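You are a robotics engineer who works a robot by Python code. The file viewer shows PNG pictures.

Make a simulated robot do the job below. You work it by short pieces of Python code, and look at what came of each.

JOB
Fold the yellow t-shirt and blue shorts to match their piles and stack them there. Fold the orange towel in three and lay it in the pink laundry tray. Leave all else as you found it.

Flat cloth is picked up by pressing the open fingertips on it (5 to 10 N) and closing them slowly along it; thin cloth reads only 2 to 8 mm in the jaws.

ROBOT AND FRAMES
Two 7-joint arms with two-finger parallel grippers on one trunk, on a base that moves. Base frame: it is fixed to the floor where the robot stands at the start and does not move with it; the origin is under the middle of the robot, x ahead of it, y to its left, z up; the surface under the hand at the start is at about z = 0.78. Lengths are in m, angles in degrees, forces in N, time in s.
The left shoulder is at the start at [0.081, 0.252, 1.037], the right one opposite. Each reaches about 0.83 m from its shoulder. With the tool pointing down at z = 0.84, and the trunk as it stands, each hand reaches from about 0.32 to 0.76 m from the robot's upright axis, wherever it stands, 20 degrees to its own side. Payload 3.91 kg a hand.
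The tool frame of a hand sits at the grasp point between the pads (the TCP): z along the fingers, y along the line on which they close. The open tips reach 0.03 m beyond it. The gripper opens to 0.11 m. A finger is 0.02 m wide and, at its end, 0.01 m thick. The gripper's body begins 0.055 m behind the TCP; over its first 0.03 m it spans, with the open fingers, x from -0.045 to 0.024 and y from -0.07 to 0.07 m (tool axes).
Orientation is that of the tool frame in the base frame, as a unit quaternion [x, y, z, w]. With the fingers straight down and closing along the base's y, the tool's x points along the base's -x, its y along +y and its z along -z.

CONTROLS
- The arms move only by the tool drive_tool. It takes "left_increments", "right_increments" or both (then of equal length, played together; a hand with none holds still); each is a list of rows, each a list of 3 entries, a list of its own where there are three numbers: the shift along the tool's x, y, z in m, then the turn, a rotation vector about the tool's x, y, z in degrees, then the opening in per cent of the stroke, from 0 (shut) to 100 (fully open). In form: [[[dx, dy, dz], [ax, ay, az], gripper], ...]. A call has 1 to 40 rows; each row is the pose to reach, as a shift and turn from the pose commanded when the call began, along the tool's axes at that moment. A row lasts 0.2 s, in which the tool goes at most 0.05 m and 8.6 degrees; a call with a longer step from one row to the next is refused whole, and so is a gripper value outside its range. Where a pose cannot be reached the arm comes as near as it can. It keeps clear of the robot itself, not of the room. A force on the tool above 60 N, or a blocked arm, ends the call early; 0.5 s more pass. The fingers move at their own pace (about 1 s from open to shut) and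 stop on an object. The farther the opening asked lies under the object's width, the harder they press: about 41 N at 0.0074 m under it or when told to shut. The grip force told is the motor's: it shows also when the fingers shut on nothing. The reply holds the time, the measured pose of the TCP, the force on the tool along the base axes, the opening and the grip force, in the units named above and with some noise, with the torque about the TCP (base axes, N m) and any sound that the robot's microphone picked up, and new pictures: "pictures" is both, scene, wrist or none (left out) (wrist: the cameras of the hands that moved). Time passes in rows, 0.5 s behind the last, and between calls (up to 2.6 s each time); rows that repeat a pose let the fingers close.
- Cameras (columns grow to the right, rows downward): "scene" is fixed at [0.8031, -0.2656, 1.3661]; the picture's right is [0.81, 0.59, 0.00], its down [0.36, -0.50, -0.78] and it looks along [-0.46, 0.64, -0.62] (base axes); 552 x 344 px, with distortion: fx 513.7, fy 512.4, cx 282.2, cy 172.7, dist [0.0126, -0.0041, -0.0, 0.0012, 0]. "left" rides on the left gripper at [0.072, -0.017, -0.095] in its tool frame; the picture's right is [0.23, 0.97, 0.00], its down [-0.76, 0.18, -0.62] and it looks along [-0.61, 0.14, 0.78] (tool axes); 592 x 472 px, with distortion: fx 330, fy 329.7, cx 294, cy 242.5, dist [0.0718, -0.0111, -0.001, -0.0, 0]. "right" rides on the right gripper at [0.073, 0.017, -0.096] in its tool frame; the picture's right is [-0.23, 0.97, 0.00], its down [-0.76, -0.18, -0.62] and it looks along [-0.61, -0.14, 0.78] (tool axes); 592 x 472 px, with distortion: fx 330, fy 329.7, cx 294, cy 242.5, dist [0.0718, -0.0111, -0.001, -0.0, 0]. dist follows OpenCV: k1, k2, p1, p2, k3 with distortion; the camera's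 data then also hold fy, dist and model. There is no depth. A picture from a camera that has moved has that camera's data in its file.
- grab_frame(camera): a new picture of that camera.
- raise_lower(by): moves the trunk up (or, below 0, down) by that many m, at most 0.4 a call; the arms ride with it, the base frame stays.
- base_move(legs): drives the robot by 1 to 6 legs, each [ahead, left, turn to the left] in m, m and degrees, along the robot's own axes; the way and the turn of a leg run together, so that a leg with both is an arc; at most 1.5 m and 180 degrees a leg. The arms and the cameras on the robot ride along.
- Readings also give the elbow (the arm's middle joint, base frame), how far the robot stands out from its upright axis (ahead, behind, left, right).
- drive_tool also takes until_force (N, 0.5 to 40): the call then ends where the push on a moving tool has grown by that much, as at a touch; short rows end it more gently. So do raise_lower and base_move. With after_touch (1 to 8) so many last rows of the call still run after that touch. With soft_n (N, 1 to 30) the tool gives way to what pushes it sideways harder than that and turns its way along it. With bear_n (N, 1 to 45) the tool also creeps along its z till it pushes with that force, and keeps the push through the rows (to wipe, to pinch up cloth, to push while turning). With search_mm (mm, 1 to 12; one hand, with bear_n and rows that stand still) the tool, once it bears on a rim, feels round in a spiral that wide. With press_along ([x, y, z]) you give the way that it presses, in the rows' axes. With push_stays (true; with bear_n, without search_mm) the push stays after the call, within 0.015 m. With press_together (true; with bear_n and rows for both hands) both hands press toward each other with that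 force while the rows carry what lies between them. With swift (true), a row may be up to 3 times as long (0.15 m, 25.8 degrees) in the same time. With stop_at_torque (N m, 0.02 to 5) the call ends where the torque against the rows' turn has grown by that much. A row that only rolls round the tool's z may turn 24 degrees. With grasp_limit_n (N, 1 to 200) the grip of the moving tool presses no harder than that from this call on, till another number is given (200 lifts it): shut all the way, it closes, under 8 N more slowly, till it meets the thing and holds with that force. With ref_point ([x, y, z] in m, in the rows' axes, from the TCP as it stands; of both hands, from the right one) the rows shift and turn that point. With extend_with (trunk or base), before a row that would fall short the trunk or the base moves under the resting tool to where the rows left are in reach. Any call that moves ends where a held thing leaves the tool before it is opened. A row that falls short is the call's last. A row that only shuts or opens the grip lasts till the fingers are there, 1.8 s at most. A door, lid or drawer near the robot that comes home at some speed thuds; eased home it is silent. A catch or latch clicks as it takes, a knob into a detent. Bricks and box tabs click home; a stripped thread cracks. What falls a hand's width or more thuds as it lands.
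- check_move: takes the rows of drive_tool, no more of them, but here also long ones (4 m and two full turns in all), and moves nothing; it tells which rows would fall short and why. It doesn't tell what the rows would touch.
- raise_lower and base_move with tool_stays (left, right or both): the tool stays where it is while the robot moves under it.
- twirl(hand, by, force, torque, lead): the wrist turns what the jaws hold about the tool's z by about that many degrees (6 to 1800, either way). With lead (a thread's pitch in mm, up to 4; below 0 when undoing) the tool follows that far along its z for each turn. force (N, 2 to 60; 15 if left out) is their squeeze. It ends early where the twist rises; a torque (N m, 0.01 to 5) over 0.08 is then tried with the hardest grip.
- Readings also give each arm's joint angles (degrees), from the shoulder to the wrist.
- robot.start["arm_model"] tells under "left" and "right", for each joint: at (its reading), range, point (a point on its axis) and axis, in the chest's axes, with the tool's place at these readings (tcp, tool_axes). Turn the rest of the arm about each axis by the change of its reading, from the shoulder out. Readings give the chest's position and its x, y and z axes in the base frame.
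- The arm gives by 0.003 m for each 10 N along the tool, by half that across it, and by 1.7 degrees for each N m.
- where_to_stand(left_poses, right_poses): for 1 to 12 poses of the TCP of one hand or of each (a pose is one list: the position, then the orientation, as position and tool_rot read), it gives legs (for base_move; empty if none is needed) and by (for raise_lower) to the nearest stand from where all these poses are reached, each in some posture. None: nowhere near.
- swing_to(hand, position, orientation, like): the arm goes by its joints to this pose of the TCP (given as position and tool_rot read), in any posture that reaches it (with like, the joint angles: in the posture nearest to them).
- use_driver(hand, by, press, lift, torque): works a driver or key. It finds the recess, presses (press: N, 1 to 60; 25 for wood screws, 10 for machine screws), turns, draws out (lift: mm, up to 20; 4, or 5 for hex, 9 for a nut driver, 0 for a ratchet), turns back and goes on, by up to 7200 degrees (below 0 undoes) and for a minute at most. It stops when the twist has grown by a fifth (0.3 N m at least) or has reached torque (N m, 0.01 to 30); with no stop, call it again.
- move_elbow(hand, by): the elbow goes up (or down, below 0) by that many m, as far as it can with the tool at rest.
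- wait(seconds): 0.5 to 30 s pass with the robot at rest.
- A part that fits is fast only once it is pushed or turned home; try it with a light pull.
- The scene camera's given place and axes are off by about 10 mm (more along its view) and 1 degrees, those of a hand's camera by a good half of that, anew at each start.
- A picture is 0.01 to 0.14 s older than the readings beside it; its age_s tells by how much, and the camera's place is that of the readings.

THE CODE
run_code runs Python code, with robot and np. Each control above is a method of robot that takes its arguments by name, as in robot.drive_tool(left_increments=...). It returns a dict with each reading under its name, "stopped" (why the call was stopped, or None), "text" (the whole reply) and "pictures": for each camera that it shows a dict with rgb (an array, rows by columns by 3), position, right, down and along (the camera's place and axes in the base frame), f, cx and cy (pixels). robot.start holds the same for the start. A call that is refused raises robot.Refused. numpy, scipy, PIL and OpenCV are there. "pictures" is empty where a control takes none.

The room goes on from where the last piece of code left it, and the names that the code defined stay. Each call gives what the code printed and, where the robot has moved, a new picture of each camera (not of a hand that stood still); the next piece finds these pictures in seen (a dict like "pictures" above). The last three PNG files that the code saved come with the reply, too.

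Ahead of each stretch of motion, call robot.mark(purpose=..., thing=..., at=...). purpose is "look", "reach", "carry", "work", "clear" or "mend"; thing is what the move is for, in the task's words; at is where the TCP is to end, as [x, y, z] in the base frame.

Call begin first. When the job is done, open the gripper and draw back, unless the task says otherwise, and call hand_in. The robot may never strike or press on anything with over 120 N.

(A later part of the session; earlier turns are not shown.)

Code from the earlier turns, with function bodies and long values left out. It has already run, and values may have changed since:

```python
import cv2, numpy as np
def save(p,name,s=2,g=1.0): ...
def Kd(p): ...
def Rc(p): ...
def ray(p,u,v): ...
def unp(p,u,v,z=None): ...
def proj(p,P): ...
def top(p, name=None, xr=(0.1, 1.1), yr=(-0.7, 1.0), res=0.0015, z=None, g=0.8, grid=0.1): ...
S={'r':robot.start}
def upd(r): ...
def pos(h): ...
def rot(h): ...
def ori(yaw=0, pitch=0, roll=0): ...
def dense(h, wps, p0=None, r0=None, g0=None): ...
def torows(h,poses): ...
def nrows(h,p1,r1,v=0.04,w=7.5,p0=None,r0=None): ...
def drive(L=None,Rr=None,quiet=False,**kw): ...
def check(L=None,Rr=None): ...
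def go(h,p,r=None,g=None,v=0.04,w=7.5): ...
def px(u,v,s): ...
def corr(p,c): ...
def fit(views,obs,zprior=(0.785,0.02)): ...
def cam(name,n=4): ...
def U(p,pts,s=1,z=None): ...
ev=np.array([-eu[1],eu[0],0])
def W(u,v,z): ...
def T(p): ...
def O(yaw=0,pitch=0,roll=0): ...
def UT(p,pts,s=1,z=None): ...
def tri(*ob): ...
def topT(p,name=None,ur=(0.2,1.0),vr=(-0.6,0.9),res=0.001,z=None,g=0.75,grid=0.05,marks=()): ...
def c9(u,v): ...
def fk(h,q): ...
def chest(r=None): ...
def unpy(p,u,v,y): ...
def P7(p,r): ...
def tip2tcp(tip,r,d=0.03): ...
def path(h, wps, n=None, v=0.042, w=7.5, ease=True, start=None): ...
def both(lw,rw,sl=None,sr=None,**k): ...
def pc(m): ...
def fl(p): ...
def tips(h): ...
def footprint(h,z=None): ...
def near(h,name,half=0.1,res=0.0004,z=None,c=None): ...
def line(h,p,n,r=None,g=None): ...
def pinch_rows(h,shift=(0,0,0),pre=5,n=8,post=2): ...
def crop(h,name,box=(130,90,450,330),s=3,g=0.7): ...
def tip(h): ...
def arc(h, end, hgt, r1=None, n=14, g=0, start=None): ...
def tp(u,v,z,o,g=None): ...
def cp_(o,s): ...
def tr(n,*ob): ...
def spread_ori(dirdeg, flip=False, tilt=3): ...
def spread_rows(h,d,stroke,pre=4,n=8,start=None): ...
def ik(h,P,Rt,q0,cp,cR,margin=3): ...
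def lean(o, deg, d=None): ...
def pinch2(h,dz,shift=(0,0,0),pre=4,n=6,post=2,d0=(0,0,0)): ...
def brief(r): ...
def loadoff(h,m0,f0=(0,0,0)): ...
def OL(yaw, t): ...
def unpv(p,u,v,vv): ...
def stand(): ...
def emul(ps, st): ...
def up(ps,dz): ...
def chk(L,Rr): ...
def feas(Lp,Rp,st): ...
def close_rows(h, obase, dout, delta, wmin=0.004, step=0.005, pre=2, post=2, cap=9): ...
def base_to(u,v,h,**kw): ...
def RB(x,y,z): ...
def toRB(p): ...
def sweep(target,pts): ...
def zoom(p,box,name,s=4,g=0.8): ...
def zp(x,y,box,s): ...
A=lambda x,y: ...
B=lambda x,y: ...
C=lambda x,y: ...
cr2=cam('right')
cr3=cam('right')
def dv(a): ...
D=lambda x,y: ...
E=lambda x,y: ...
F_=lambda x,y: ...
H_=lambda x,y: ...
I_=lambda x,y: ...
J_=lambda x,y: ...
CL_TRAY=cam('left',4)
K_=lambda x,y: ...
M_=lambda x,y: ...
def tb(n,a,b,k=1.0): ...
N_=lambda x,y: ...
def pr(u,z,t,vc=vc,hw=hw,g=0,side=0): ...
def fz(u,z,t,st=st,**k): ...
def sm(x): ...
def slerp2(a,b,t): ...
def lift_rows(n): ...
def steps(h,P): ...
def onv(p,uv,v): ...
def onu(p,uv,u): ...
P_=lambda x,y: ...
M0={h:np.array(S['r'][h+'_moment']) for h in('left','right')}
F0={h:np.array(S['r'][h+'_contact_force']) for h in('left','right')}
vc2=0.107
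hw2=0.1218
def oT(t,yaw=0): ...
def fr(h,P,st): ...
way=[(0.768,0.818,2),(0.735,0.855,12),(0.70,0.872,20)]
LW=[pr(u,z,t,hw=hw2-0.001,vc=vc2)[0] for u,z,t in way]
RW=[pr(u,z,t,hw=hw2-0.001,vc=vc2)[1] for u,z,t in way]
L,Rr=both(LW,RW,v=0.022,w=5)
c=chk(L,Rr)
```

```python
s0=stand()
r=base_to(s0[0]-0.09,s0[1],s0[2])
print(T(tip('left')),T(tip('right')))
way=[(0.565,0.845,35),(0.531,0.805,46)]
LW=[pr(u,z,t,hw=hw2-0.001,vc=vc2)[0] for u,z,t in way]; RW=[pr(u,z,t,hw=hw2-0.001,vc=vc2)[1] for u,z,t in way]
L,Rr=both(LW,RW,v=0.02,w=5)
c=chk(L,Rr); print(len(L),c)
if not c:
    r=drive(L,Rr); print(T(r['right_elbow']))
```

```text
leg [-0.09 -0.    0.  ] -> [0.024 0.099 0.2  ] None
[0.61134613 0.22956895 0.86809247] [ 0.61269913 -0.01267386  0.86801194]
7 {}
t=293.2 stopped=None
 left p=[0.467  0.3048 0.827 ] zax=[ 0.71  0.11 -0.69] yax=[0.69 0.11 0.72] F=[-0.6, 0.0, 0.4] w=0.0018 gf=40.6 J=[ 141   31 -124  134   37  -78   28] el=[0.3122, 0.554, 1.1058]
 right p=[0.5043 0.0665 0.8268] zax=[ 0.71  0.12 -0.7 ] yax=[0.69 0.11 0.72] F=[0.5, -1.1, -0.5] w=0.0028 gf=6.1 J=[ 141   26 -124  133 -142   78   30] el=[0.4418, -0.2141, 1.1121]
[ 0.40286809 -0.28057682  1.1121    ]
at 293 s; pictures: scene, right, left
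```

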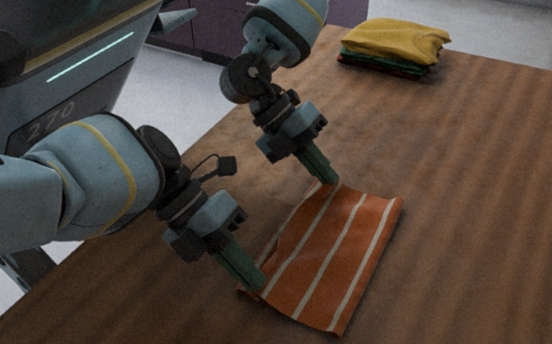

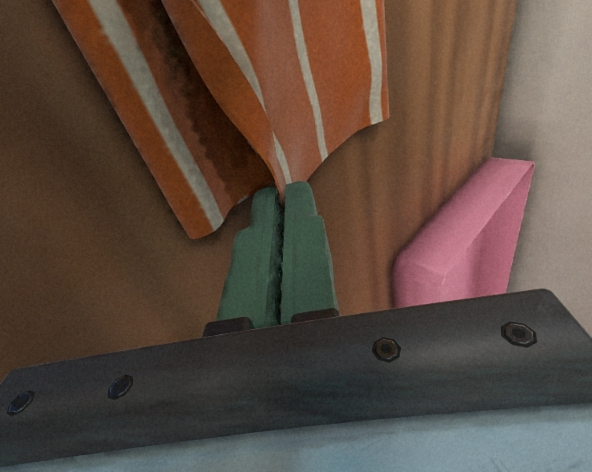

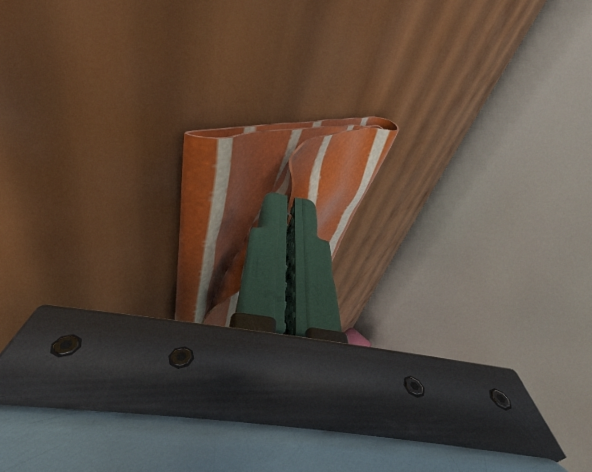

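```python
cs24=cam('scene',8); cl24=cam('left',4); cr24=cam('right',4)
topT(cs24,'a.png',ur=(0.44,0.72),vr=(-0.08,0.30),res=0.0004,z=0.787,g=0.6,grid=0.02)
zoom(cl24,(150,90,420,300),'b.png',4,0.6); zoom(cs24,(220,160,420,344),'c.png',5,0.55)
print(T(tip('left')),T(tip('right')))
```

```text
[0.53051842 0.22791569 0.80616717] [ 0.5300538  -0.01310549  0.80593928]
at 293 s; pictures: a.png, b.png, c.png
```

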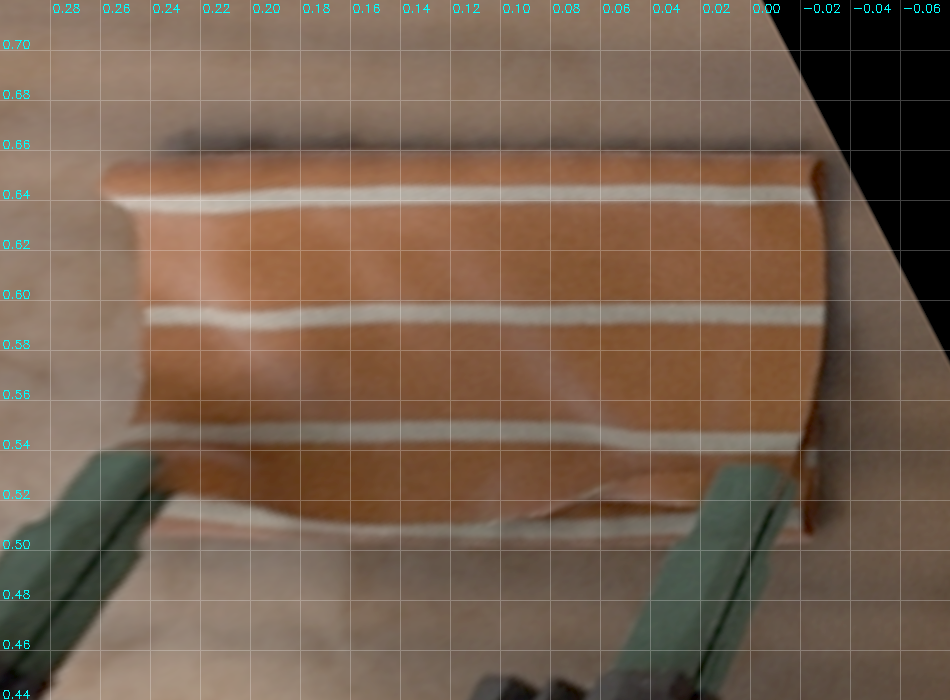

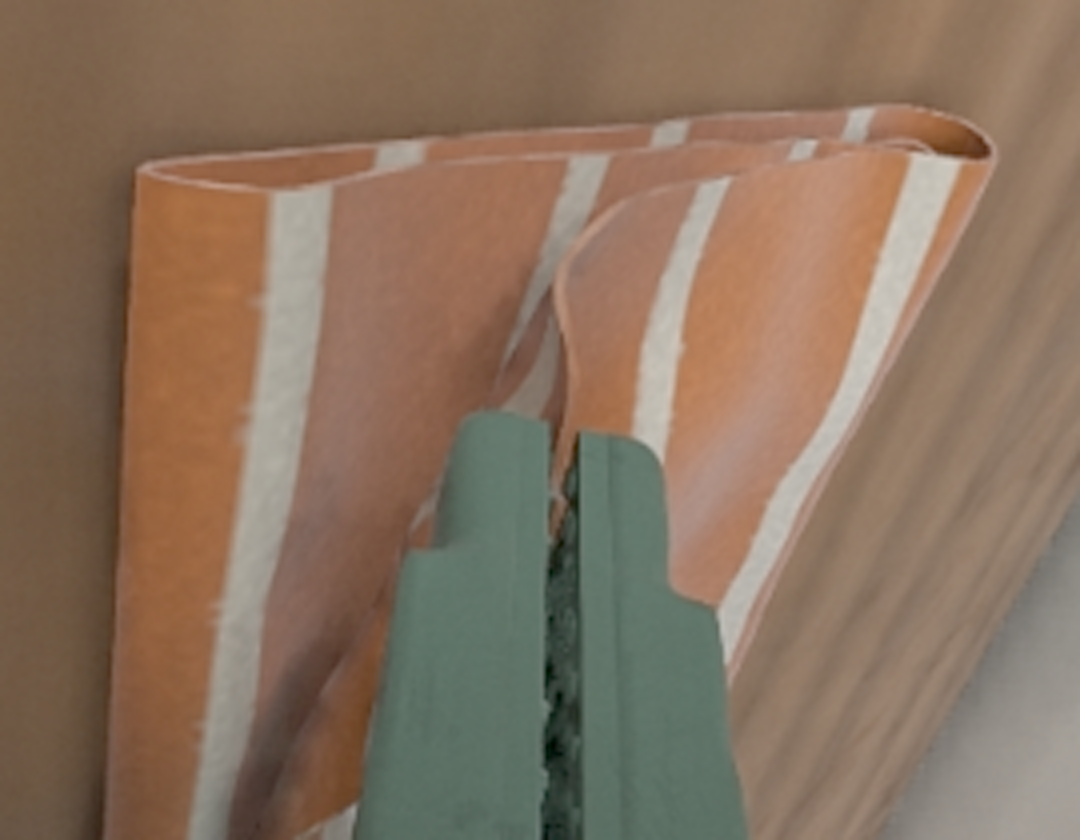

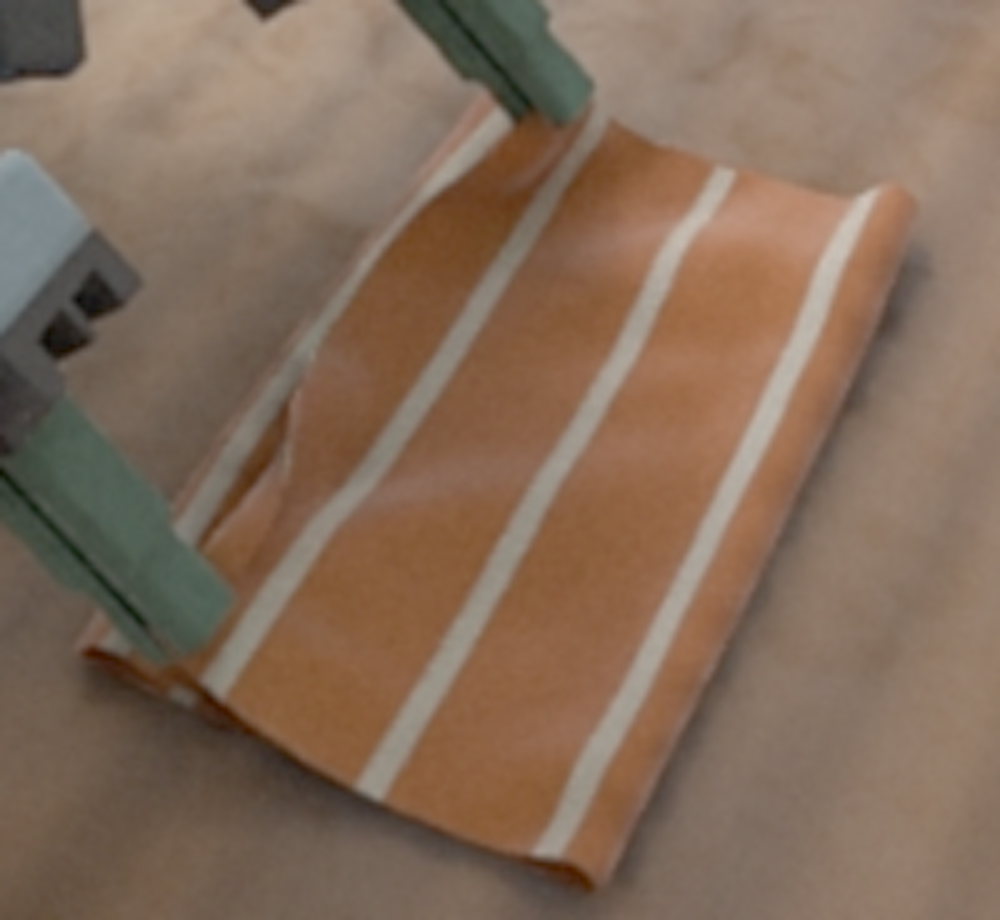

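```python
robot.mark(purpose='clear',thing='orange towel (second fold)',at=fl(W(0.48,-0.013,0.87)))
g1=pc(0.016)
a,b=pr(0.528,0.803,46,hw=hw2-0.001,vc=vc2,g=g1)
L0=dense('left',[(a[0],a[1],0,1),(None,None,g1,2),(None,None,None,1)]); R0=dense('right',[(b[0],b[1],0,1),(None,None,g1,2),(None,None,None,1)])
way=[(0.497,0.815,42,g1),(0.485,0.85,25,pc(0.03))]
LW=[pr(u,z,t,hw=hw2,vc=vc2,g=g)[0] for u,z,t,g in way]; RW=[pr(u,z,t,hw=hw2,vc=vc2,g=g)[1] for u,z,t,g in way]
L,Rr=both(LW,RW,sl=L0[-1],sr=R0[-1],v=0.014,w=6)
L=L0+L;Rr=R0+Rr
c=chk(L,Rr); print(len(L),c)
if not c:
    r=drive(L,Rr)
    cs25=cam('scene',6); cl25=cam('left',3); cr25=cam('right',3)
    save(cl25,'l.png',2,0.7); save(cr25,'r.png',2,0.7); zoom(cs25,(220,160,420,344),'c.png',5,0.55)
```

```text
10 {}
t=296.4 stopped=None
 left p=[0.4306 0.2993 0.877 ] zax=[ 0.42  0.06 -0.91] yax=[0.9  0.14 0.42] F=[-0.3, 0.1, 0.5] w=0.0297 gf=0.0 J=[ 150   35 -116  132   74  -71   10] el=[0.283, 0.5679, 1.1561]
 right p=[0.4694 0.0593 0.8764] zax=[ 0.41  0.06 -0.91] yax=[0.9  0.14 0.42] F=[0.3, -1.0, -0.4] w=0.0306 gf=0.1 J=[ 150   31 -114  131 -105   72   12] el=[0.42, -0.24, 1.157]
at 296 s; pictures: scene, right, left, l.png, r.png, c.png
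```

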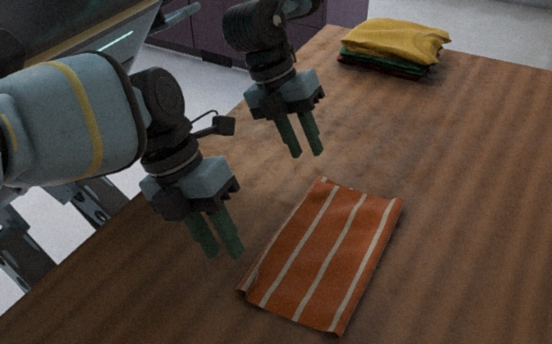

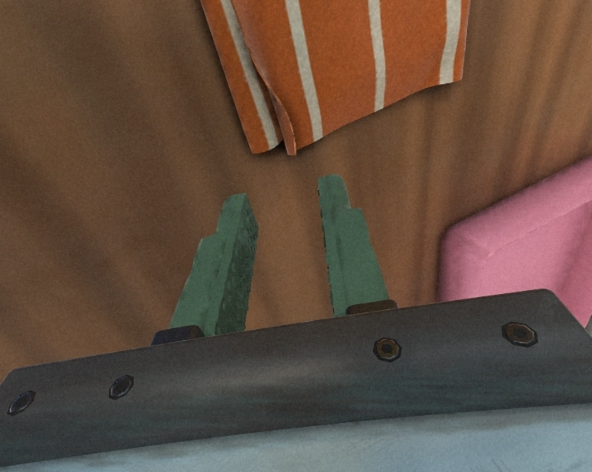

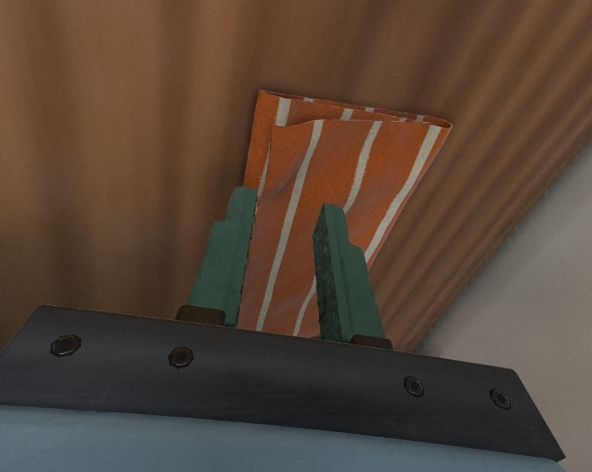

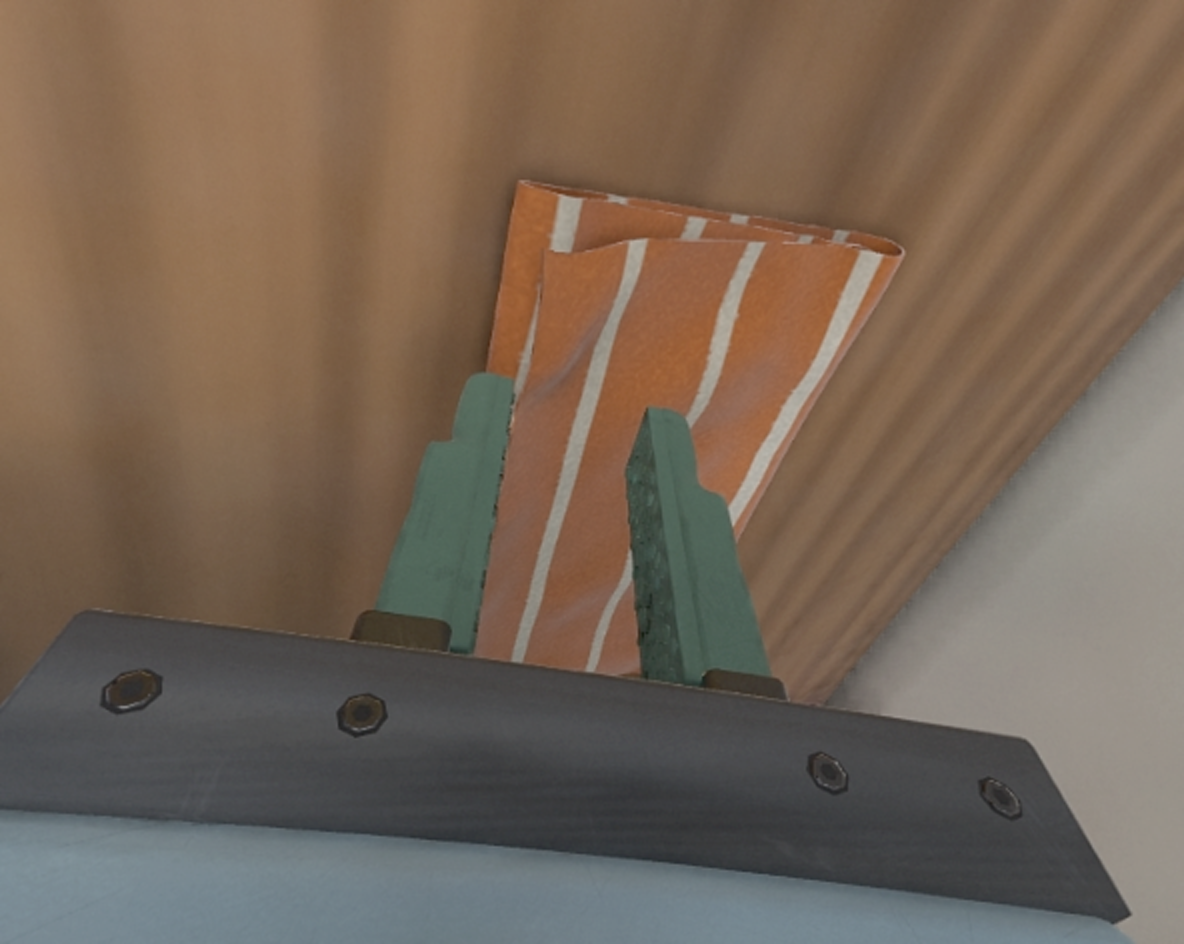

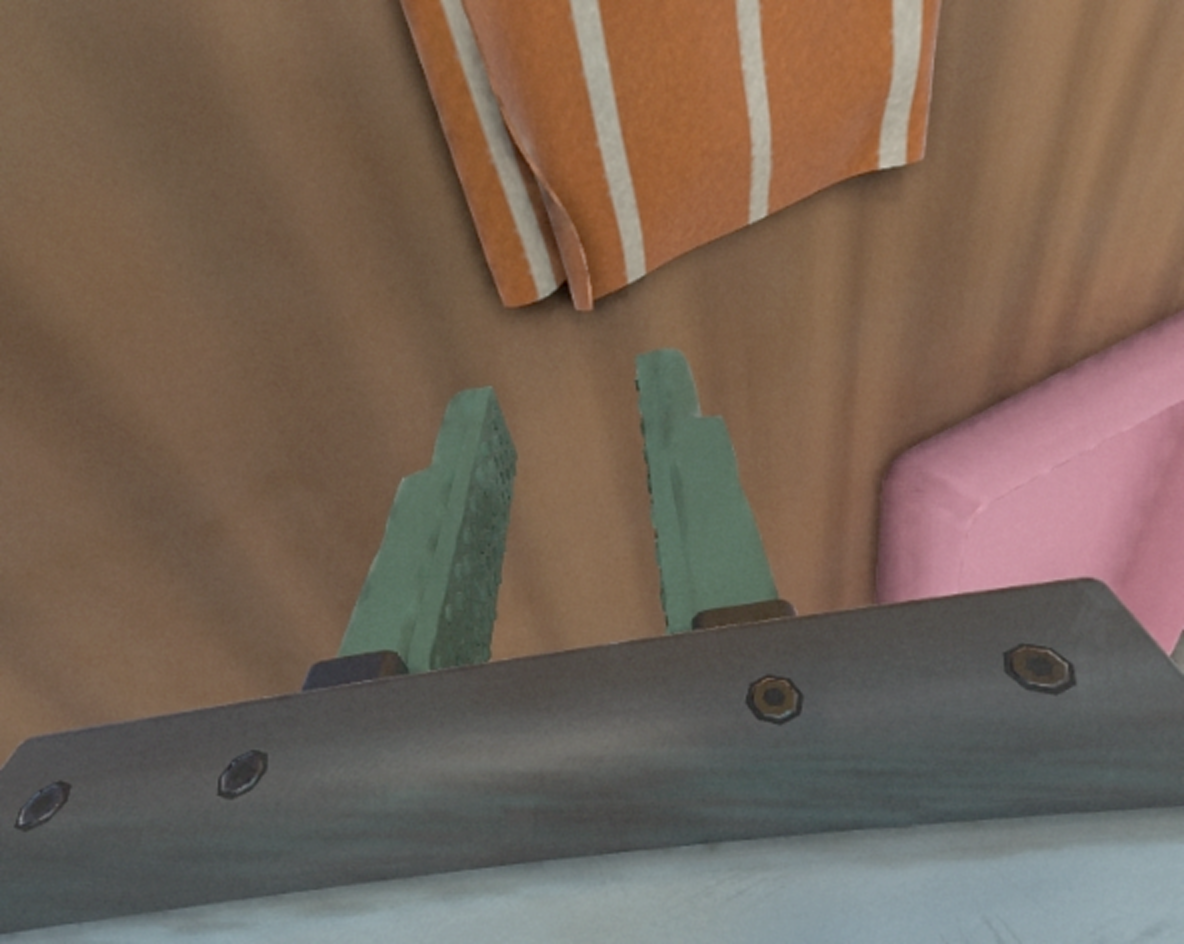

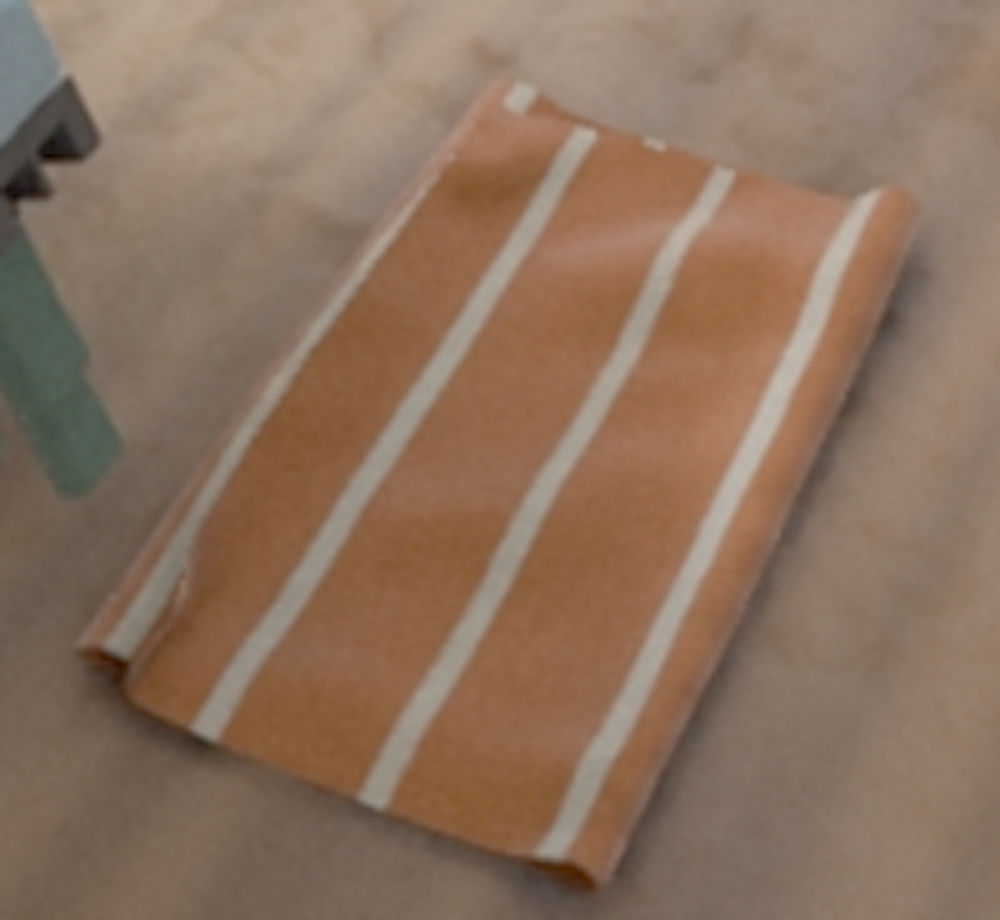

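```python
osp,dsp=spread_ori(180,True,2.0)
print(np.round(osp.apply([0,1,0]),3),np.round(osp.apply([1,0,0]),3),np.round(dsp,3))
robot.mark(purpose='work',thing='orange towel (smooth the top corner)',at=fl(W(0.535,-0.009,0.815)))
RW=[tp(0.545,-0.011,0.83,slerp2(rot('right'),osp,0.8),0),tp(0.562,-0.009,0.788,osp,0)]
LW=[tp(0.48,0.45,0.95,O(-90),pc(0.04))]
L,Rr=both(LW,RW,v=0.03,w=7)
c=chk(L,Rr); print(len(L),c)
if not c:
    drive(L,Rr,quiet=True)
    rows=spread_rows('right',dsp,0.058,pre=4,n=6)
    r=drive(None,rows,bear_n=3)
    print(T(tip('right')))
    cr26=cam('right',3); save(cr26,'r.png',2,0.7)
```

```text
[ 0.987  0.156 -0.035] [-0.156  0.988 -0.   ] [-0.988 -0.156  0.   ]
9 {}
t=301.3 stopped=None
 left p=[0.4021 0.5187 0.9799] zax=[ 0.01  0.   -1.  ] yax=[0.99 0.16 0.01] F=[-0.2, 0.0, 0.4] w=0.0396 gf=0.0 J=[ 152   67 -101  112  106 -100  -44] el=[0.1419, 0.6751, 1.108]
 right p=[0.5292 0.0747 0.8113] zax=[-0.02 -0.   -1.  ] yax=[ 0.99  0.16 -0.02] F=[1.1, 0.1, 3.7] w=0.0584 gf=0.5 J=[ 136   26 -112  100  -80   72  -20] el=[0.4481, -0.2081, 1.092]
[ 0.53365483 -0.00890545  0.7813087 ]
at 301 s; pictures: scene, right, left, r.png
```

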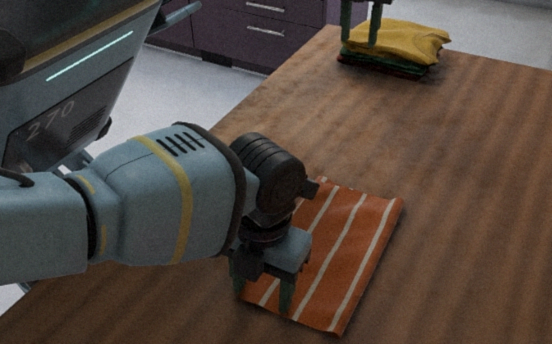

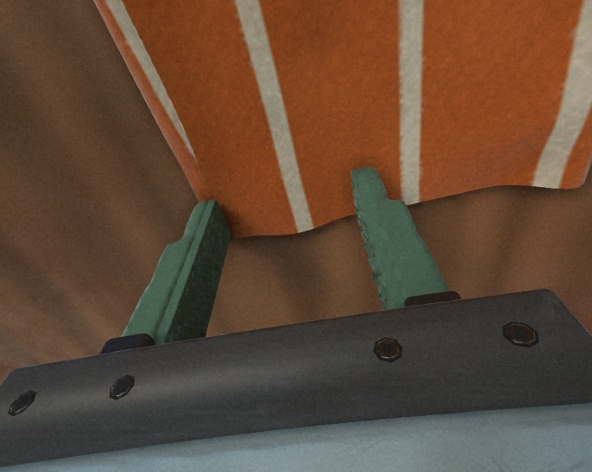

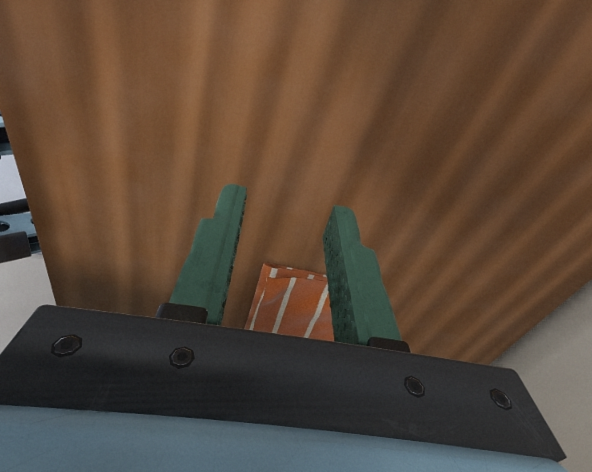

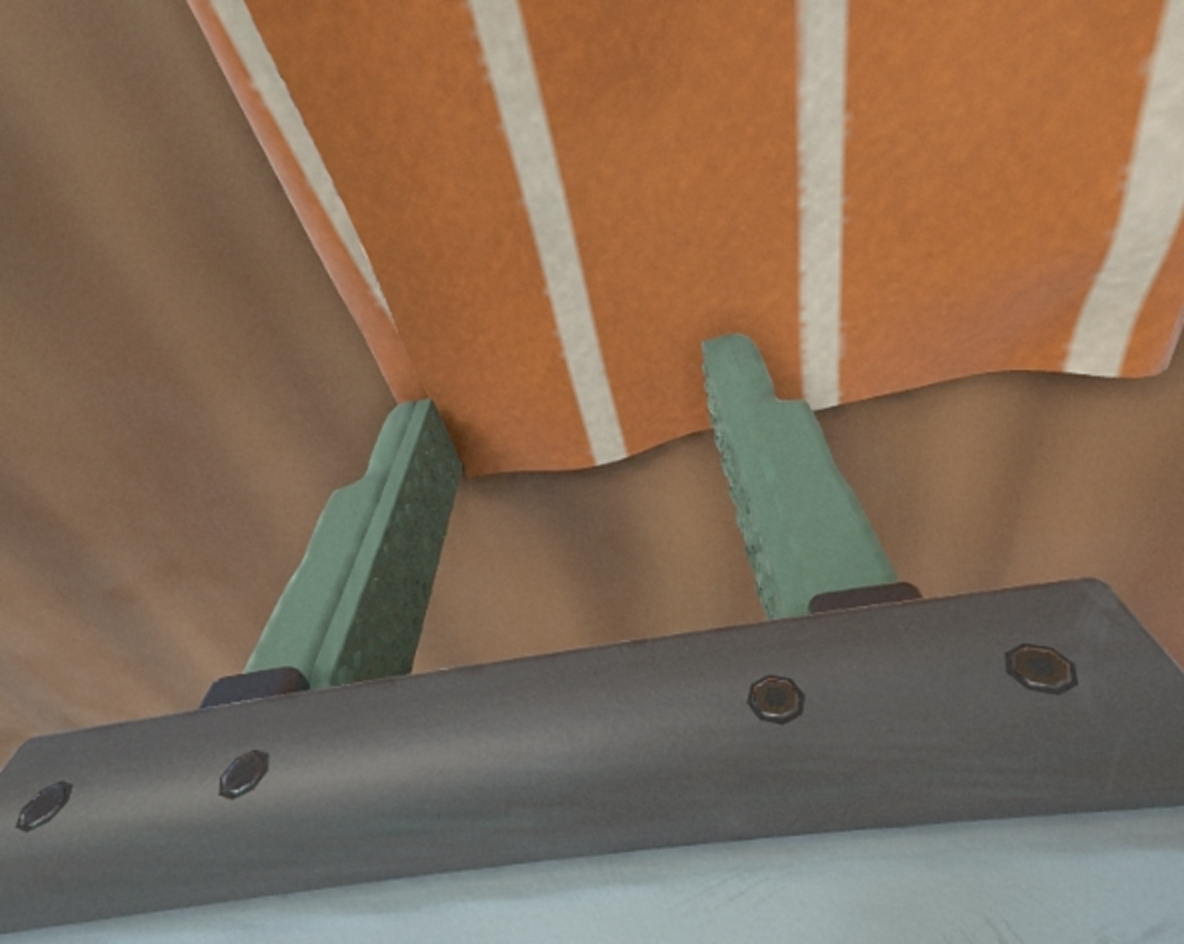

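```python
topT(CL_TRAY,'a.png',ur=(0.60,0.95),vr=(-0.58,-0.10),res=0.0005,z=0.83,g=0.7)
topT(cr3,'b.png',ur=(0.60,0.95),vr=(-0.58,-0.10),res=0.0005,z=0.83,g=0.7)
topT(cr2,'c.png',ur=(0.60,0.95),vr=(-0.58,-0.10),res=0.0005,z=0.83,g=0.7)
print(T(CL_TRAY['position']),T(cr3['position']),T(cr2['position']))
```

```text
[0.57655584 0.24432983 1.18499894] [ 0.53007117 -0.15124367  1.02762141] [ 0.67804817 -0.07517425  1.04060579]
at 301 s; pictures: a.png, b.png, c.png
```

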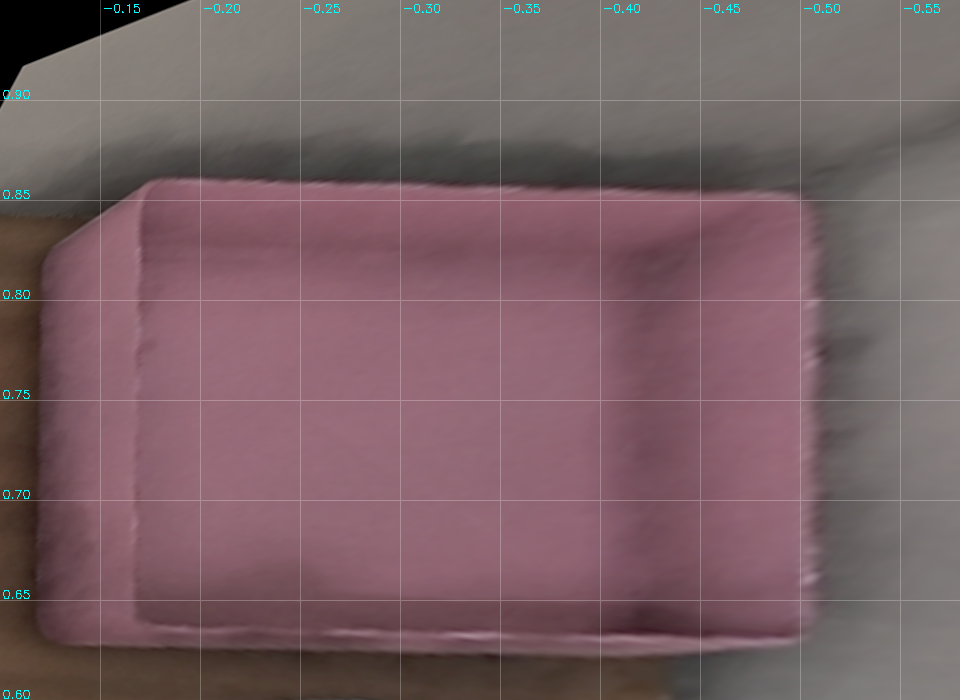

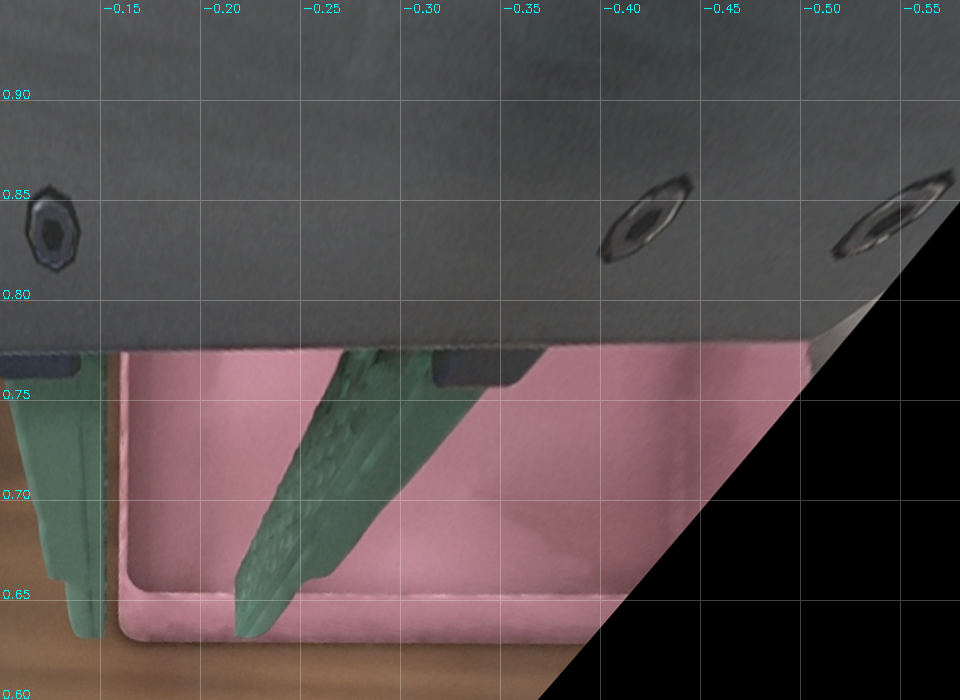

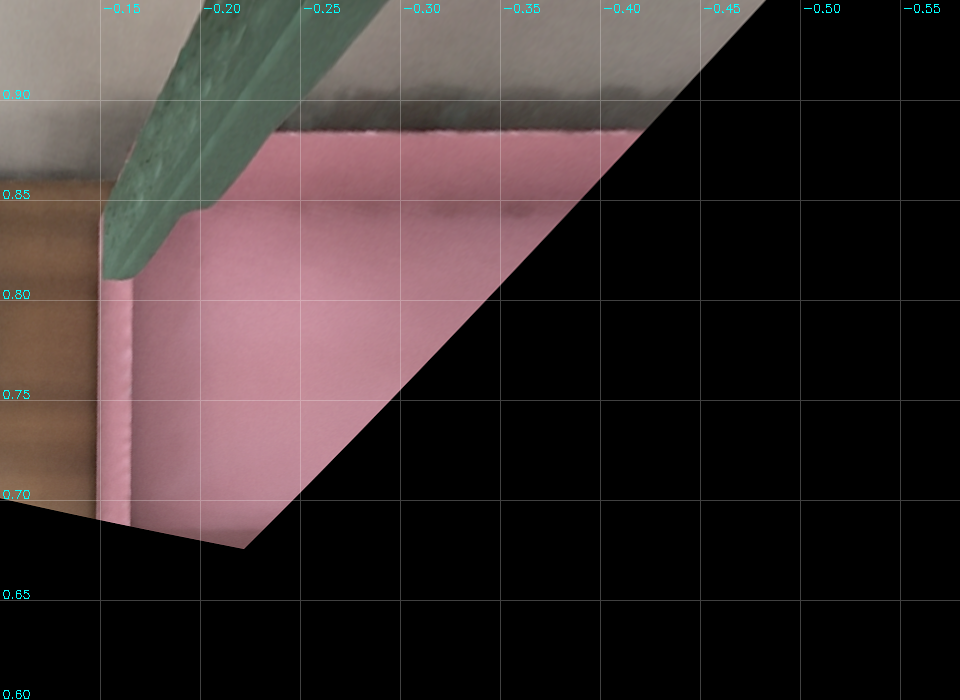

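```python
robot.mark(purpose='reach',thing='folded orange towel',at=fl(W(0.574,0.235,0.81)))
t0=T(tip('right'))
RW=[tp(t0[0],t0[1],0.812,rot('right'),pc(0.058)),tp(0.555,0.11,0.85,O(-45),pc(0.05)),tp(0.574,0.233,0.818,O(0),pc(0.046))]
Rr=path('right',RW,v=0.03,w=7.5)
c=chk(None,Rr); print(len(Rr),c, 'left at',T(tip('left')))
if not c:
    r=drive(None,Rr)
    cr27=cam('right',4); cl27=cam('left',3)
    topT(cr27,'a.png',ur=(0.48,0.70),vr=(0.08,0.32),res=0.0003,z=0.784,g=0.6,grid=0.02,marks=footprint('right'))
```

```text
14 {'right': ([14], "row 14 (row 14: the arm would meet the robot's body; short by 0.008 m and 2.0 degrees; no clear posture reaches the last pose from here; it does with the base 0.1 m ahead and 0.0 to the left; it does with the tool turned by [15.0, 2.0, 0.0] degrees about the base axes; with extend_with the robot looks for a place from which the rows are in reach)")} left at [0.47850685 0.44943793 0.94990078]
at 301 s; pictures: scene
```

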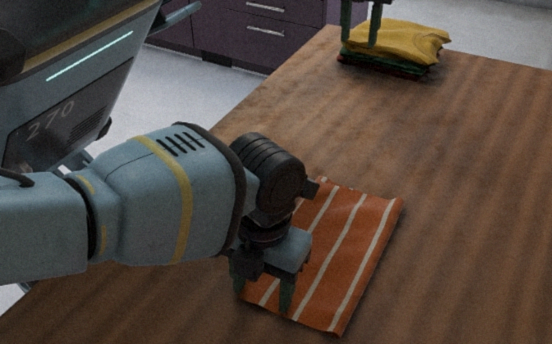

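```python
L,Rr=both([tp(0.42,0.53,0.97,O(-90),pc(0.06))],RW,v=0.03,w=7.5)
c=chk(L,Rr); print(len(Rr),c)
if not c:
    r=drive(L,Rr)
    cr27=cam('right',4); cl27=cam('left',3)
    topT(cr27,'a.png',ur=(0.48,0.70),vr=(0.08,0.32),res=0.0003,z=0.784,g=0.6,grid=0.02,marks=footprint('right'))
```

```text
14 {'right': ([14], "row 14 (row 14: the arm would meet the robot's body; short by 0.013 m and 4.0 degrees; no clear posture reaches the last pose from here; it does with the base 0.1 m ahead and 0.0 to the left; it does with the tool turned by [15.0, 2.0, 0.0] degrees about the base axes; with extend_with the robot looks for a place from which the rows are in reach)")}
at 301 s; pictures: scene
```

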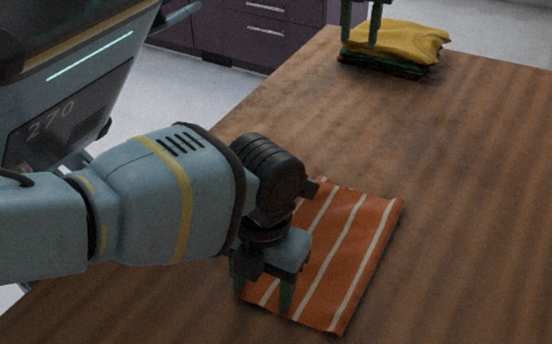

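```python
for st in [(0.11,0.10,0),(0.11,0.07,0),(0.11,0.04,0),(0.10,0.06,8),(0.10,0.03,8),(0.09,0.06,14),(0.09,0.03,14),(0.09,0.0,14)]:
    P=[tp(0.574,0.12,0.85,O(-45),30),tp(0.574,0.235,0.82,O(0),30),tp(0.574,0.238,0.78,O(0),30),tp(0.574,0.218,0.78,oT(5),0),tp(0.574,0.13,0.92,oT(12),0),tp(0.574,0.02,1.05,oT(15),0)]
    out=[fr('right',P,st)[0]]
    for t0,t1 in[(40,30),(50,30)]:
        P=[tp(0.65,-0.1,1.09,oT(20),0),tp(0.76,-0.33,1.10,oT(t0-10),0),tp(0.76,-0.475,1.05,oT(t0),0),tp(0.76,-0.40,0.97,oT(t0-5),0),tp(0.76,-0.31,0.88,oT(t1+5),0),tp(0.76,-0.225,0.795,oT(t1),0)]
        out.append(((t0,t1),fr('right',P,st)[0]))
    print(st,out)
```

```text
(0.11, 0.1, 0) [[], ((40, 30), [2, 3, 4]), ((50, 30), [2, 3])]
(0.11, 0.07, 0) [[2], ((40, 30), [2, 3, 4]), ((50, 30), [3])]
(0.11, 0.04, 0) [[2, 3, 4, 5, 6], ((40, 30), [3]), ((50, 30), [])]
(0.1, 0.06, 8) [[], ((40, 30), [3]), ((50, 30), [])]
(0.1, 0.03, 8) [[], ((40, 30), []), ((50, 30), [])]
(0.09, 0.06, 14) [[], ((40, 30), [2, 3]), ((50, 30), [2, 3])]
(0.09, 0.03, 14) [[], ((40, 30), []), ((50, 30), [2])]
(0.09, 0.0, 14) [[], ((40, 30), []), ((50, 30), [])]
at 301 s; pictures: scene
```

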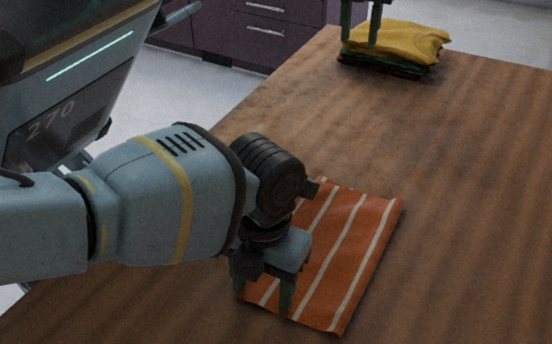

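```python
Rr=path('right',[tp(t0[0],t0[1],0.81,rot('right'),pc(0.058)),tp(t0[0]-0.005,t0[1]+0.05,0.85,O(-68),pc(0.05))],v=0.03,w=7.5)
c=chk(None,Rr); print(len(Rr),c)
if not c:
    drive(None,Rr,quiet=True)
    r=base_to(0.10,0.03,8.0); brief(r)
    print(T(tip('right')),T(tip('left')),T(r['right_elbow']))
    RW=[tp(0.58,0.17,0.85,O(-25),pc(0.048)),tp(0.574,0.233,0.818,O(0),pc(0.046))]
    Rr=path('right',RW,v=0.03,w=7.5); c=chk(None,Rr); print(len(Rr),c)
    if not c:
        r=drive(None,Rr)
        cr27=cam('right',4); cl27=cam('left',3)
        topT(cr27,'a.png',ur=(0.48,0.70),vr=(0.08,0.32),res=0.0003,z=0.784,g=0.6,grid=0.02,marks=footprint('right'))
```

```text
Traceback (most recent call last):
  File "code154", line 1, in <module>
    Rr=path('right',[tp(t0[0],t0[1],0.81,rot('right'),pc(0.058)),tp(t0[0]-0.005,t0[1]+0.05,0.85,O(-68),pc(0.05))],v=0.03,w=7.5)
                        ~~^^^
TypeError: 'int' object is not subscriptable
at 301 s; pictures: none, as the robot has not moved
```

```python
tq=T(tip('right'))
robot.mark(purpose='reach',thing='folded orange towel',at=fl(W(0.574,0.235,0.81)))
Rr=path('right',[tp(tq[0],tq[1],0.81,rot('right'),pc(0.058)),tp(tq[0]-0.005,tq[1]+0.05,0.85,O(-68),pc(0.05))],v=0.03,w=7.5)
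c=chk(None,Rr); print(len(Rr),c)
if not c:
    drive(None,Rr,quiet=True)
    r=base_to(0.10,0.03,8.0); brief(r)
    print(T(tip('right')),T(tip('left')),T(r['right_elbow']))
    RW=[tp(0.58,0.17,0.85,O(-25),pc(0.048)),tp(0.574,0.233,0.818,O(0),pc(0.046))]
    Rr=path('right',RW,v=0.03,w=7.5); c=chk(None,Rr); print(len(Rr),c)
    if not c:
        r=drive(None,Rr)
        cr27=cam('right',4); cl27=cam('left',3)
        topT(cr27,'a.png',ur=(0.48,0.70),vr=(0.08,0.32),res=0.0003,z=0.784,g=0.6,grid=0.02,marks=footprint('right'))
```

```text
5 {}
leg [ 0.071 -0.074  7.8  ] -> [0.1   0.033 7.9  ] None
t=304.4 stopped=None
 left p=[0.4274 0.512  0.9799] zax=[ 0.01  0.   -1.  ] yax=[0.96 0.29 0.01] F=[0.1, -0.1, 0.1] w=0.0396 gf=0.0 J=[ 152   67 -101  112  106 -100  -44] el=[0.1491, 0.6319, 1.1071]
 right p=[0.5925 0.135  0.878 ] zax=[-0.01 -0.01 -1.  ] yax=[ 0.78  0.63 -0.01] F=[0.1, -0.4, -0.4] w=0.0513 gf=0.0 J=[ 141   20 -106   97  -75   79  -39] el=[0.564, -0.1658, 1.1219]
[0.60605498 0.04047137 0.84800174] [0.50240288 0.43891987 0.9499006 ] [ 0.53111939 -0.25198777  1.1219    ]
9 {}
t=306.8 stopped=None
 left p=[0.4273 0.5119 0.9801] zax=[ 0.01  0.   -1.  ] yax=[0.96 0.29 0.01] F=[0.1, 0.2, 0.4] w=0.0396 gf=0.0 J=[ 152   67 -101  112  106 -100  -44] el=[0.1491, 0.6319, 1.1071]
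 right p=[0.5304 0.3201 0.848 ] zax=[-0. -0. -1.] yax=[-0.15  0.99 -0.  ] F=[0.3, -0.4, -0.1] w=0.0453 gf=0.1 J=[ 132  -13 -101   65  -78   82  -96] el=[0.516, 0.0149, 1.0727]
at 307 s; pictures: scene, right, left, a.png
```

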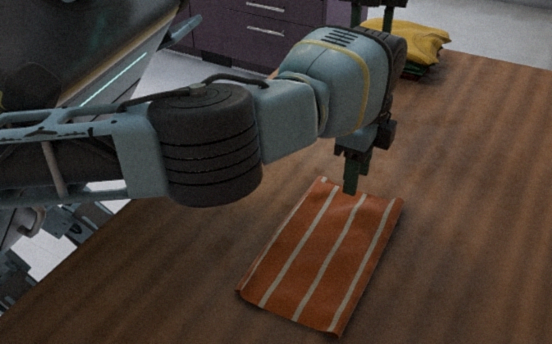

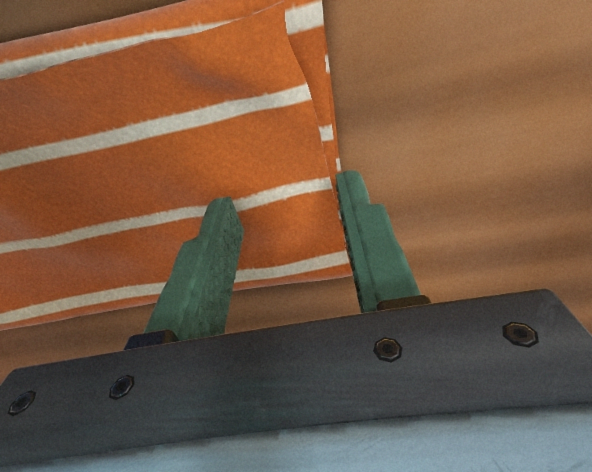

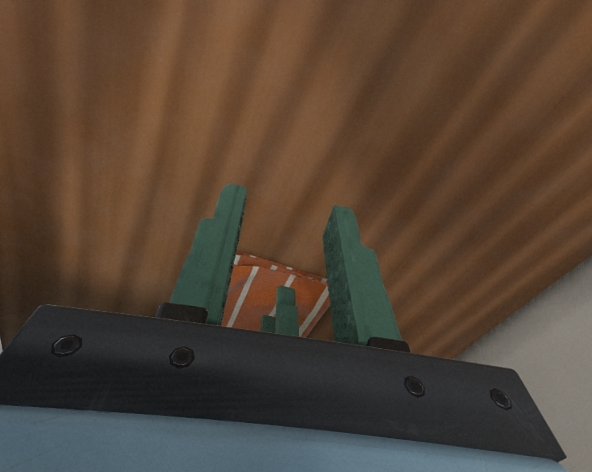

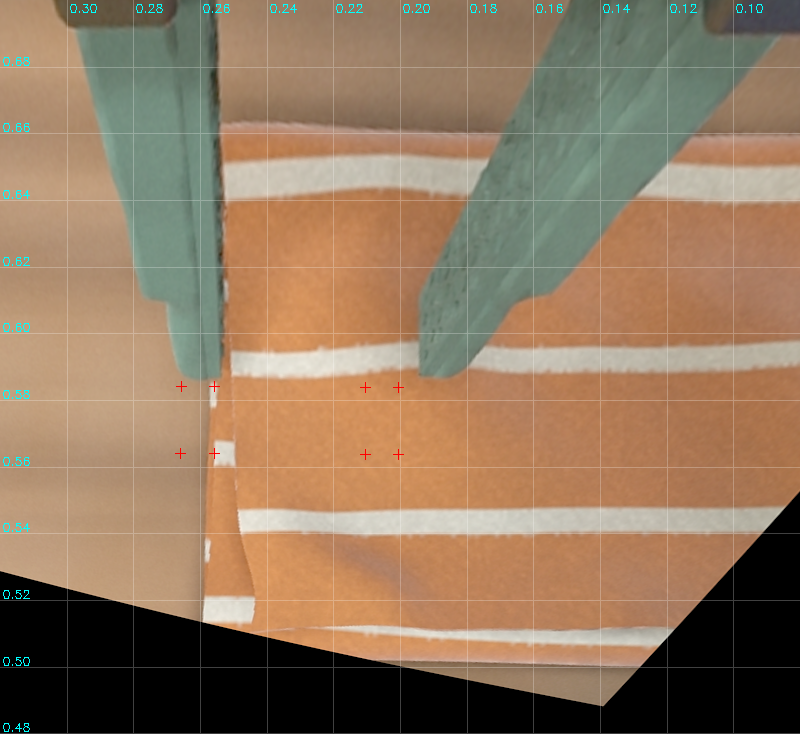

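```python
M0['right']=np.array(S['r']['right_moment']); F0['right']=np.array(S['r']['right_contact_force'])
o1=lean(O(0),-2.2,ev)
Rr=path('right',[tp(0.574,0.247,0.785,o1,pc(0.05))],v=0.012)
c=chk(None,Rr); print(len(Rr),c)
if not c:
    drive(None,Rr,quiet=True)
    r=drive(None,[Rr[-1]]*5,bear_n=8)
    print(T(tip('right')),loadoff('right',M0['right'],F0['right']))
    cr28=cam('right',3); zoom(cr28,(150,60,450,330),'b.png',3,0.7)
```

```text
4 {'right': ([4], "row 4 (row 4: the arm would meet the robot's body; short by 0.008 m and 0.0 degrees; no clear posture reaches the last pose from here; it does with the base 0.1 m ahead and 0.0 to the left; it does with the tool turned by [9.0, 12.0, 0.0] degrees about the base axes; with extend_with the robot looks for a place from which the rows are in reach)")}
at 307 s; pictures: scene
```

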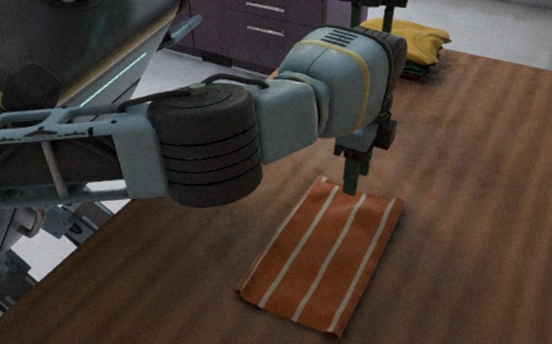

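```python
for st in [(0.10,0.05,8),(0.10,0.06,8),(0.10,0.045,10),(0.10,0.035,12),(0.105,0.04,11)]:
    P=[tp(0.574,0.247,0.80,o1,30),tp(0.574,0.252,0.778,o1,30),tp(0.574,0.23,0.778,oT(7),0),tp(0.574,0.20,0.85,oT(10),0),tp(0.574,0.13,0.92,oT(12),0),tp(0.574,0.02,1.05,oT(15),0)]
    out=[fr('right',P,st)[0]]
    for ta,tb_ in[(40,30),(50,30)]:
        P=[tp(0.65,-0.1,1.09,oT(20),0),tp(0.76,-0.33,1.09,oT(ta-10),0),tp(0.76,-0.475,1.05,oT(ta),0),tp(0.76,-0.40,0.97,oT(ta-5),0),tp(0.76,-0.31,0.88,oT(tb_+5),0),tp(0.76,-0.225,0.795,oT(tb_),0)]
        out.append(((ta,tb_),fr('right',P,st)[0]))
    print(st,out)
```

```text
(0.1, 0.05, 8) [[], ((40, 30), [3]), ((50, 30), [])]
(0.1, 0.06, 8) [[], ((40, 30), [3]), ((50, 30), [])]
(0.1, 0.045, 10) [[], ((40, 30), []), ((50, 30), [])]
(0.1, 0.035, 12) [[], ((40, 30), []), ((50, 30), [])]
(0.105, 0.04, 11) [[], ((40, 30), []), ((50, 30), [])]
at 307 s; pictures: scene
```

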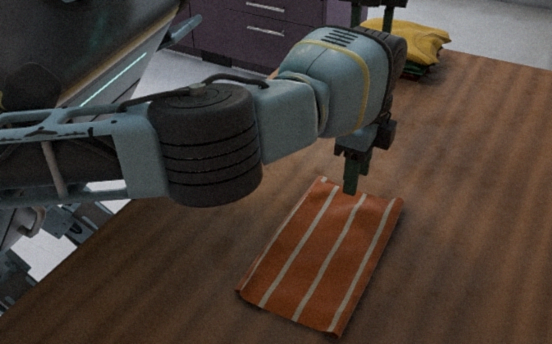

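```python
r=base_to(0.10,0.043,10.0); print(T(tip('right')))
M0['right']=np.array(S['r']['right_moment']); F0['right']=np.array(S['r']['right_contact_force'])
Rr=path('right',[tp(0.574,0.247,0.80,o1,pc(0.05)),tp(0.574,0.247,0.785,o1,pc(0.05))],v=0.014)
c=chk(None,Rr); print(len(Rr),c)
if not c:
    drive(None,Rr,quiet=True)
    r=drive(None,[Rr[-1]]*5,bear_n=8)
    print(T(tip('right')),loadoff('right',M0['right'],F0['right']))
    cr28=cam('right',3); zoom(cr28,(150,60,450,330),'b.png',3,0.7)
```

```text
leg [2.0e-03 1.0e-02 2.1e+00] -> [0.099 0.039 9.7  ] None
[0.56635056 0.26058273 0.8182003 ]
3 {}
t=310.9 stopped=None
 left p=[0.4077 0.5351 0.9799] zax=[ 0.01  0.   -1.  ] yax=[0.94 0.33 0.01] F=[0.0, 0.0, 0.3] w=0.0396 gf=0.0 J=[ 152   67 -101  112  106 -100  -44] el=[0.125, 0.644, 1.1082]
 right p=[0.528  0.335  0.8085] zax=[ 0.   -0.04 -1.  ] yax=[-0.16  0.99 -0.04] F=[-0.6, 0.3, 8.6] w=0.0504 gf=0.6 J=[ 115  -11  -85   64 -101   95  -96] el=[0.519, 0.034, 0.9899]
   ! left_mean force : [-0.23, -0.08, 0.45]
   ! right_mean force : [-0.31, 0.16, 4.5]
[0.57382194 0.24720197 0.77851943] -0.009785528659347661
at 311 s; pictures: scene, right, left, b.png
```

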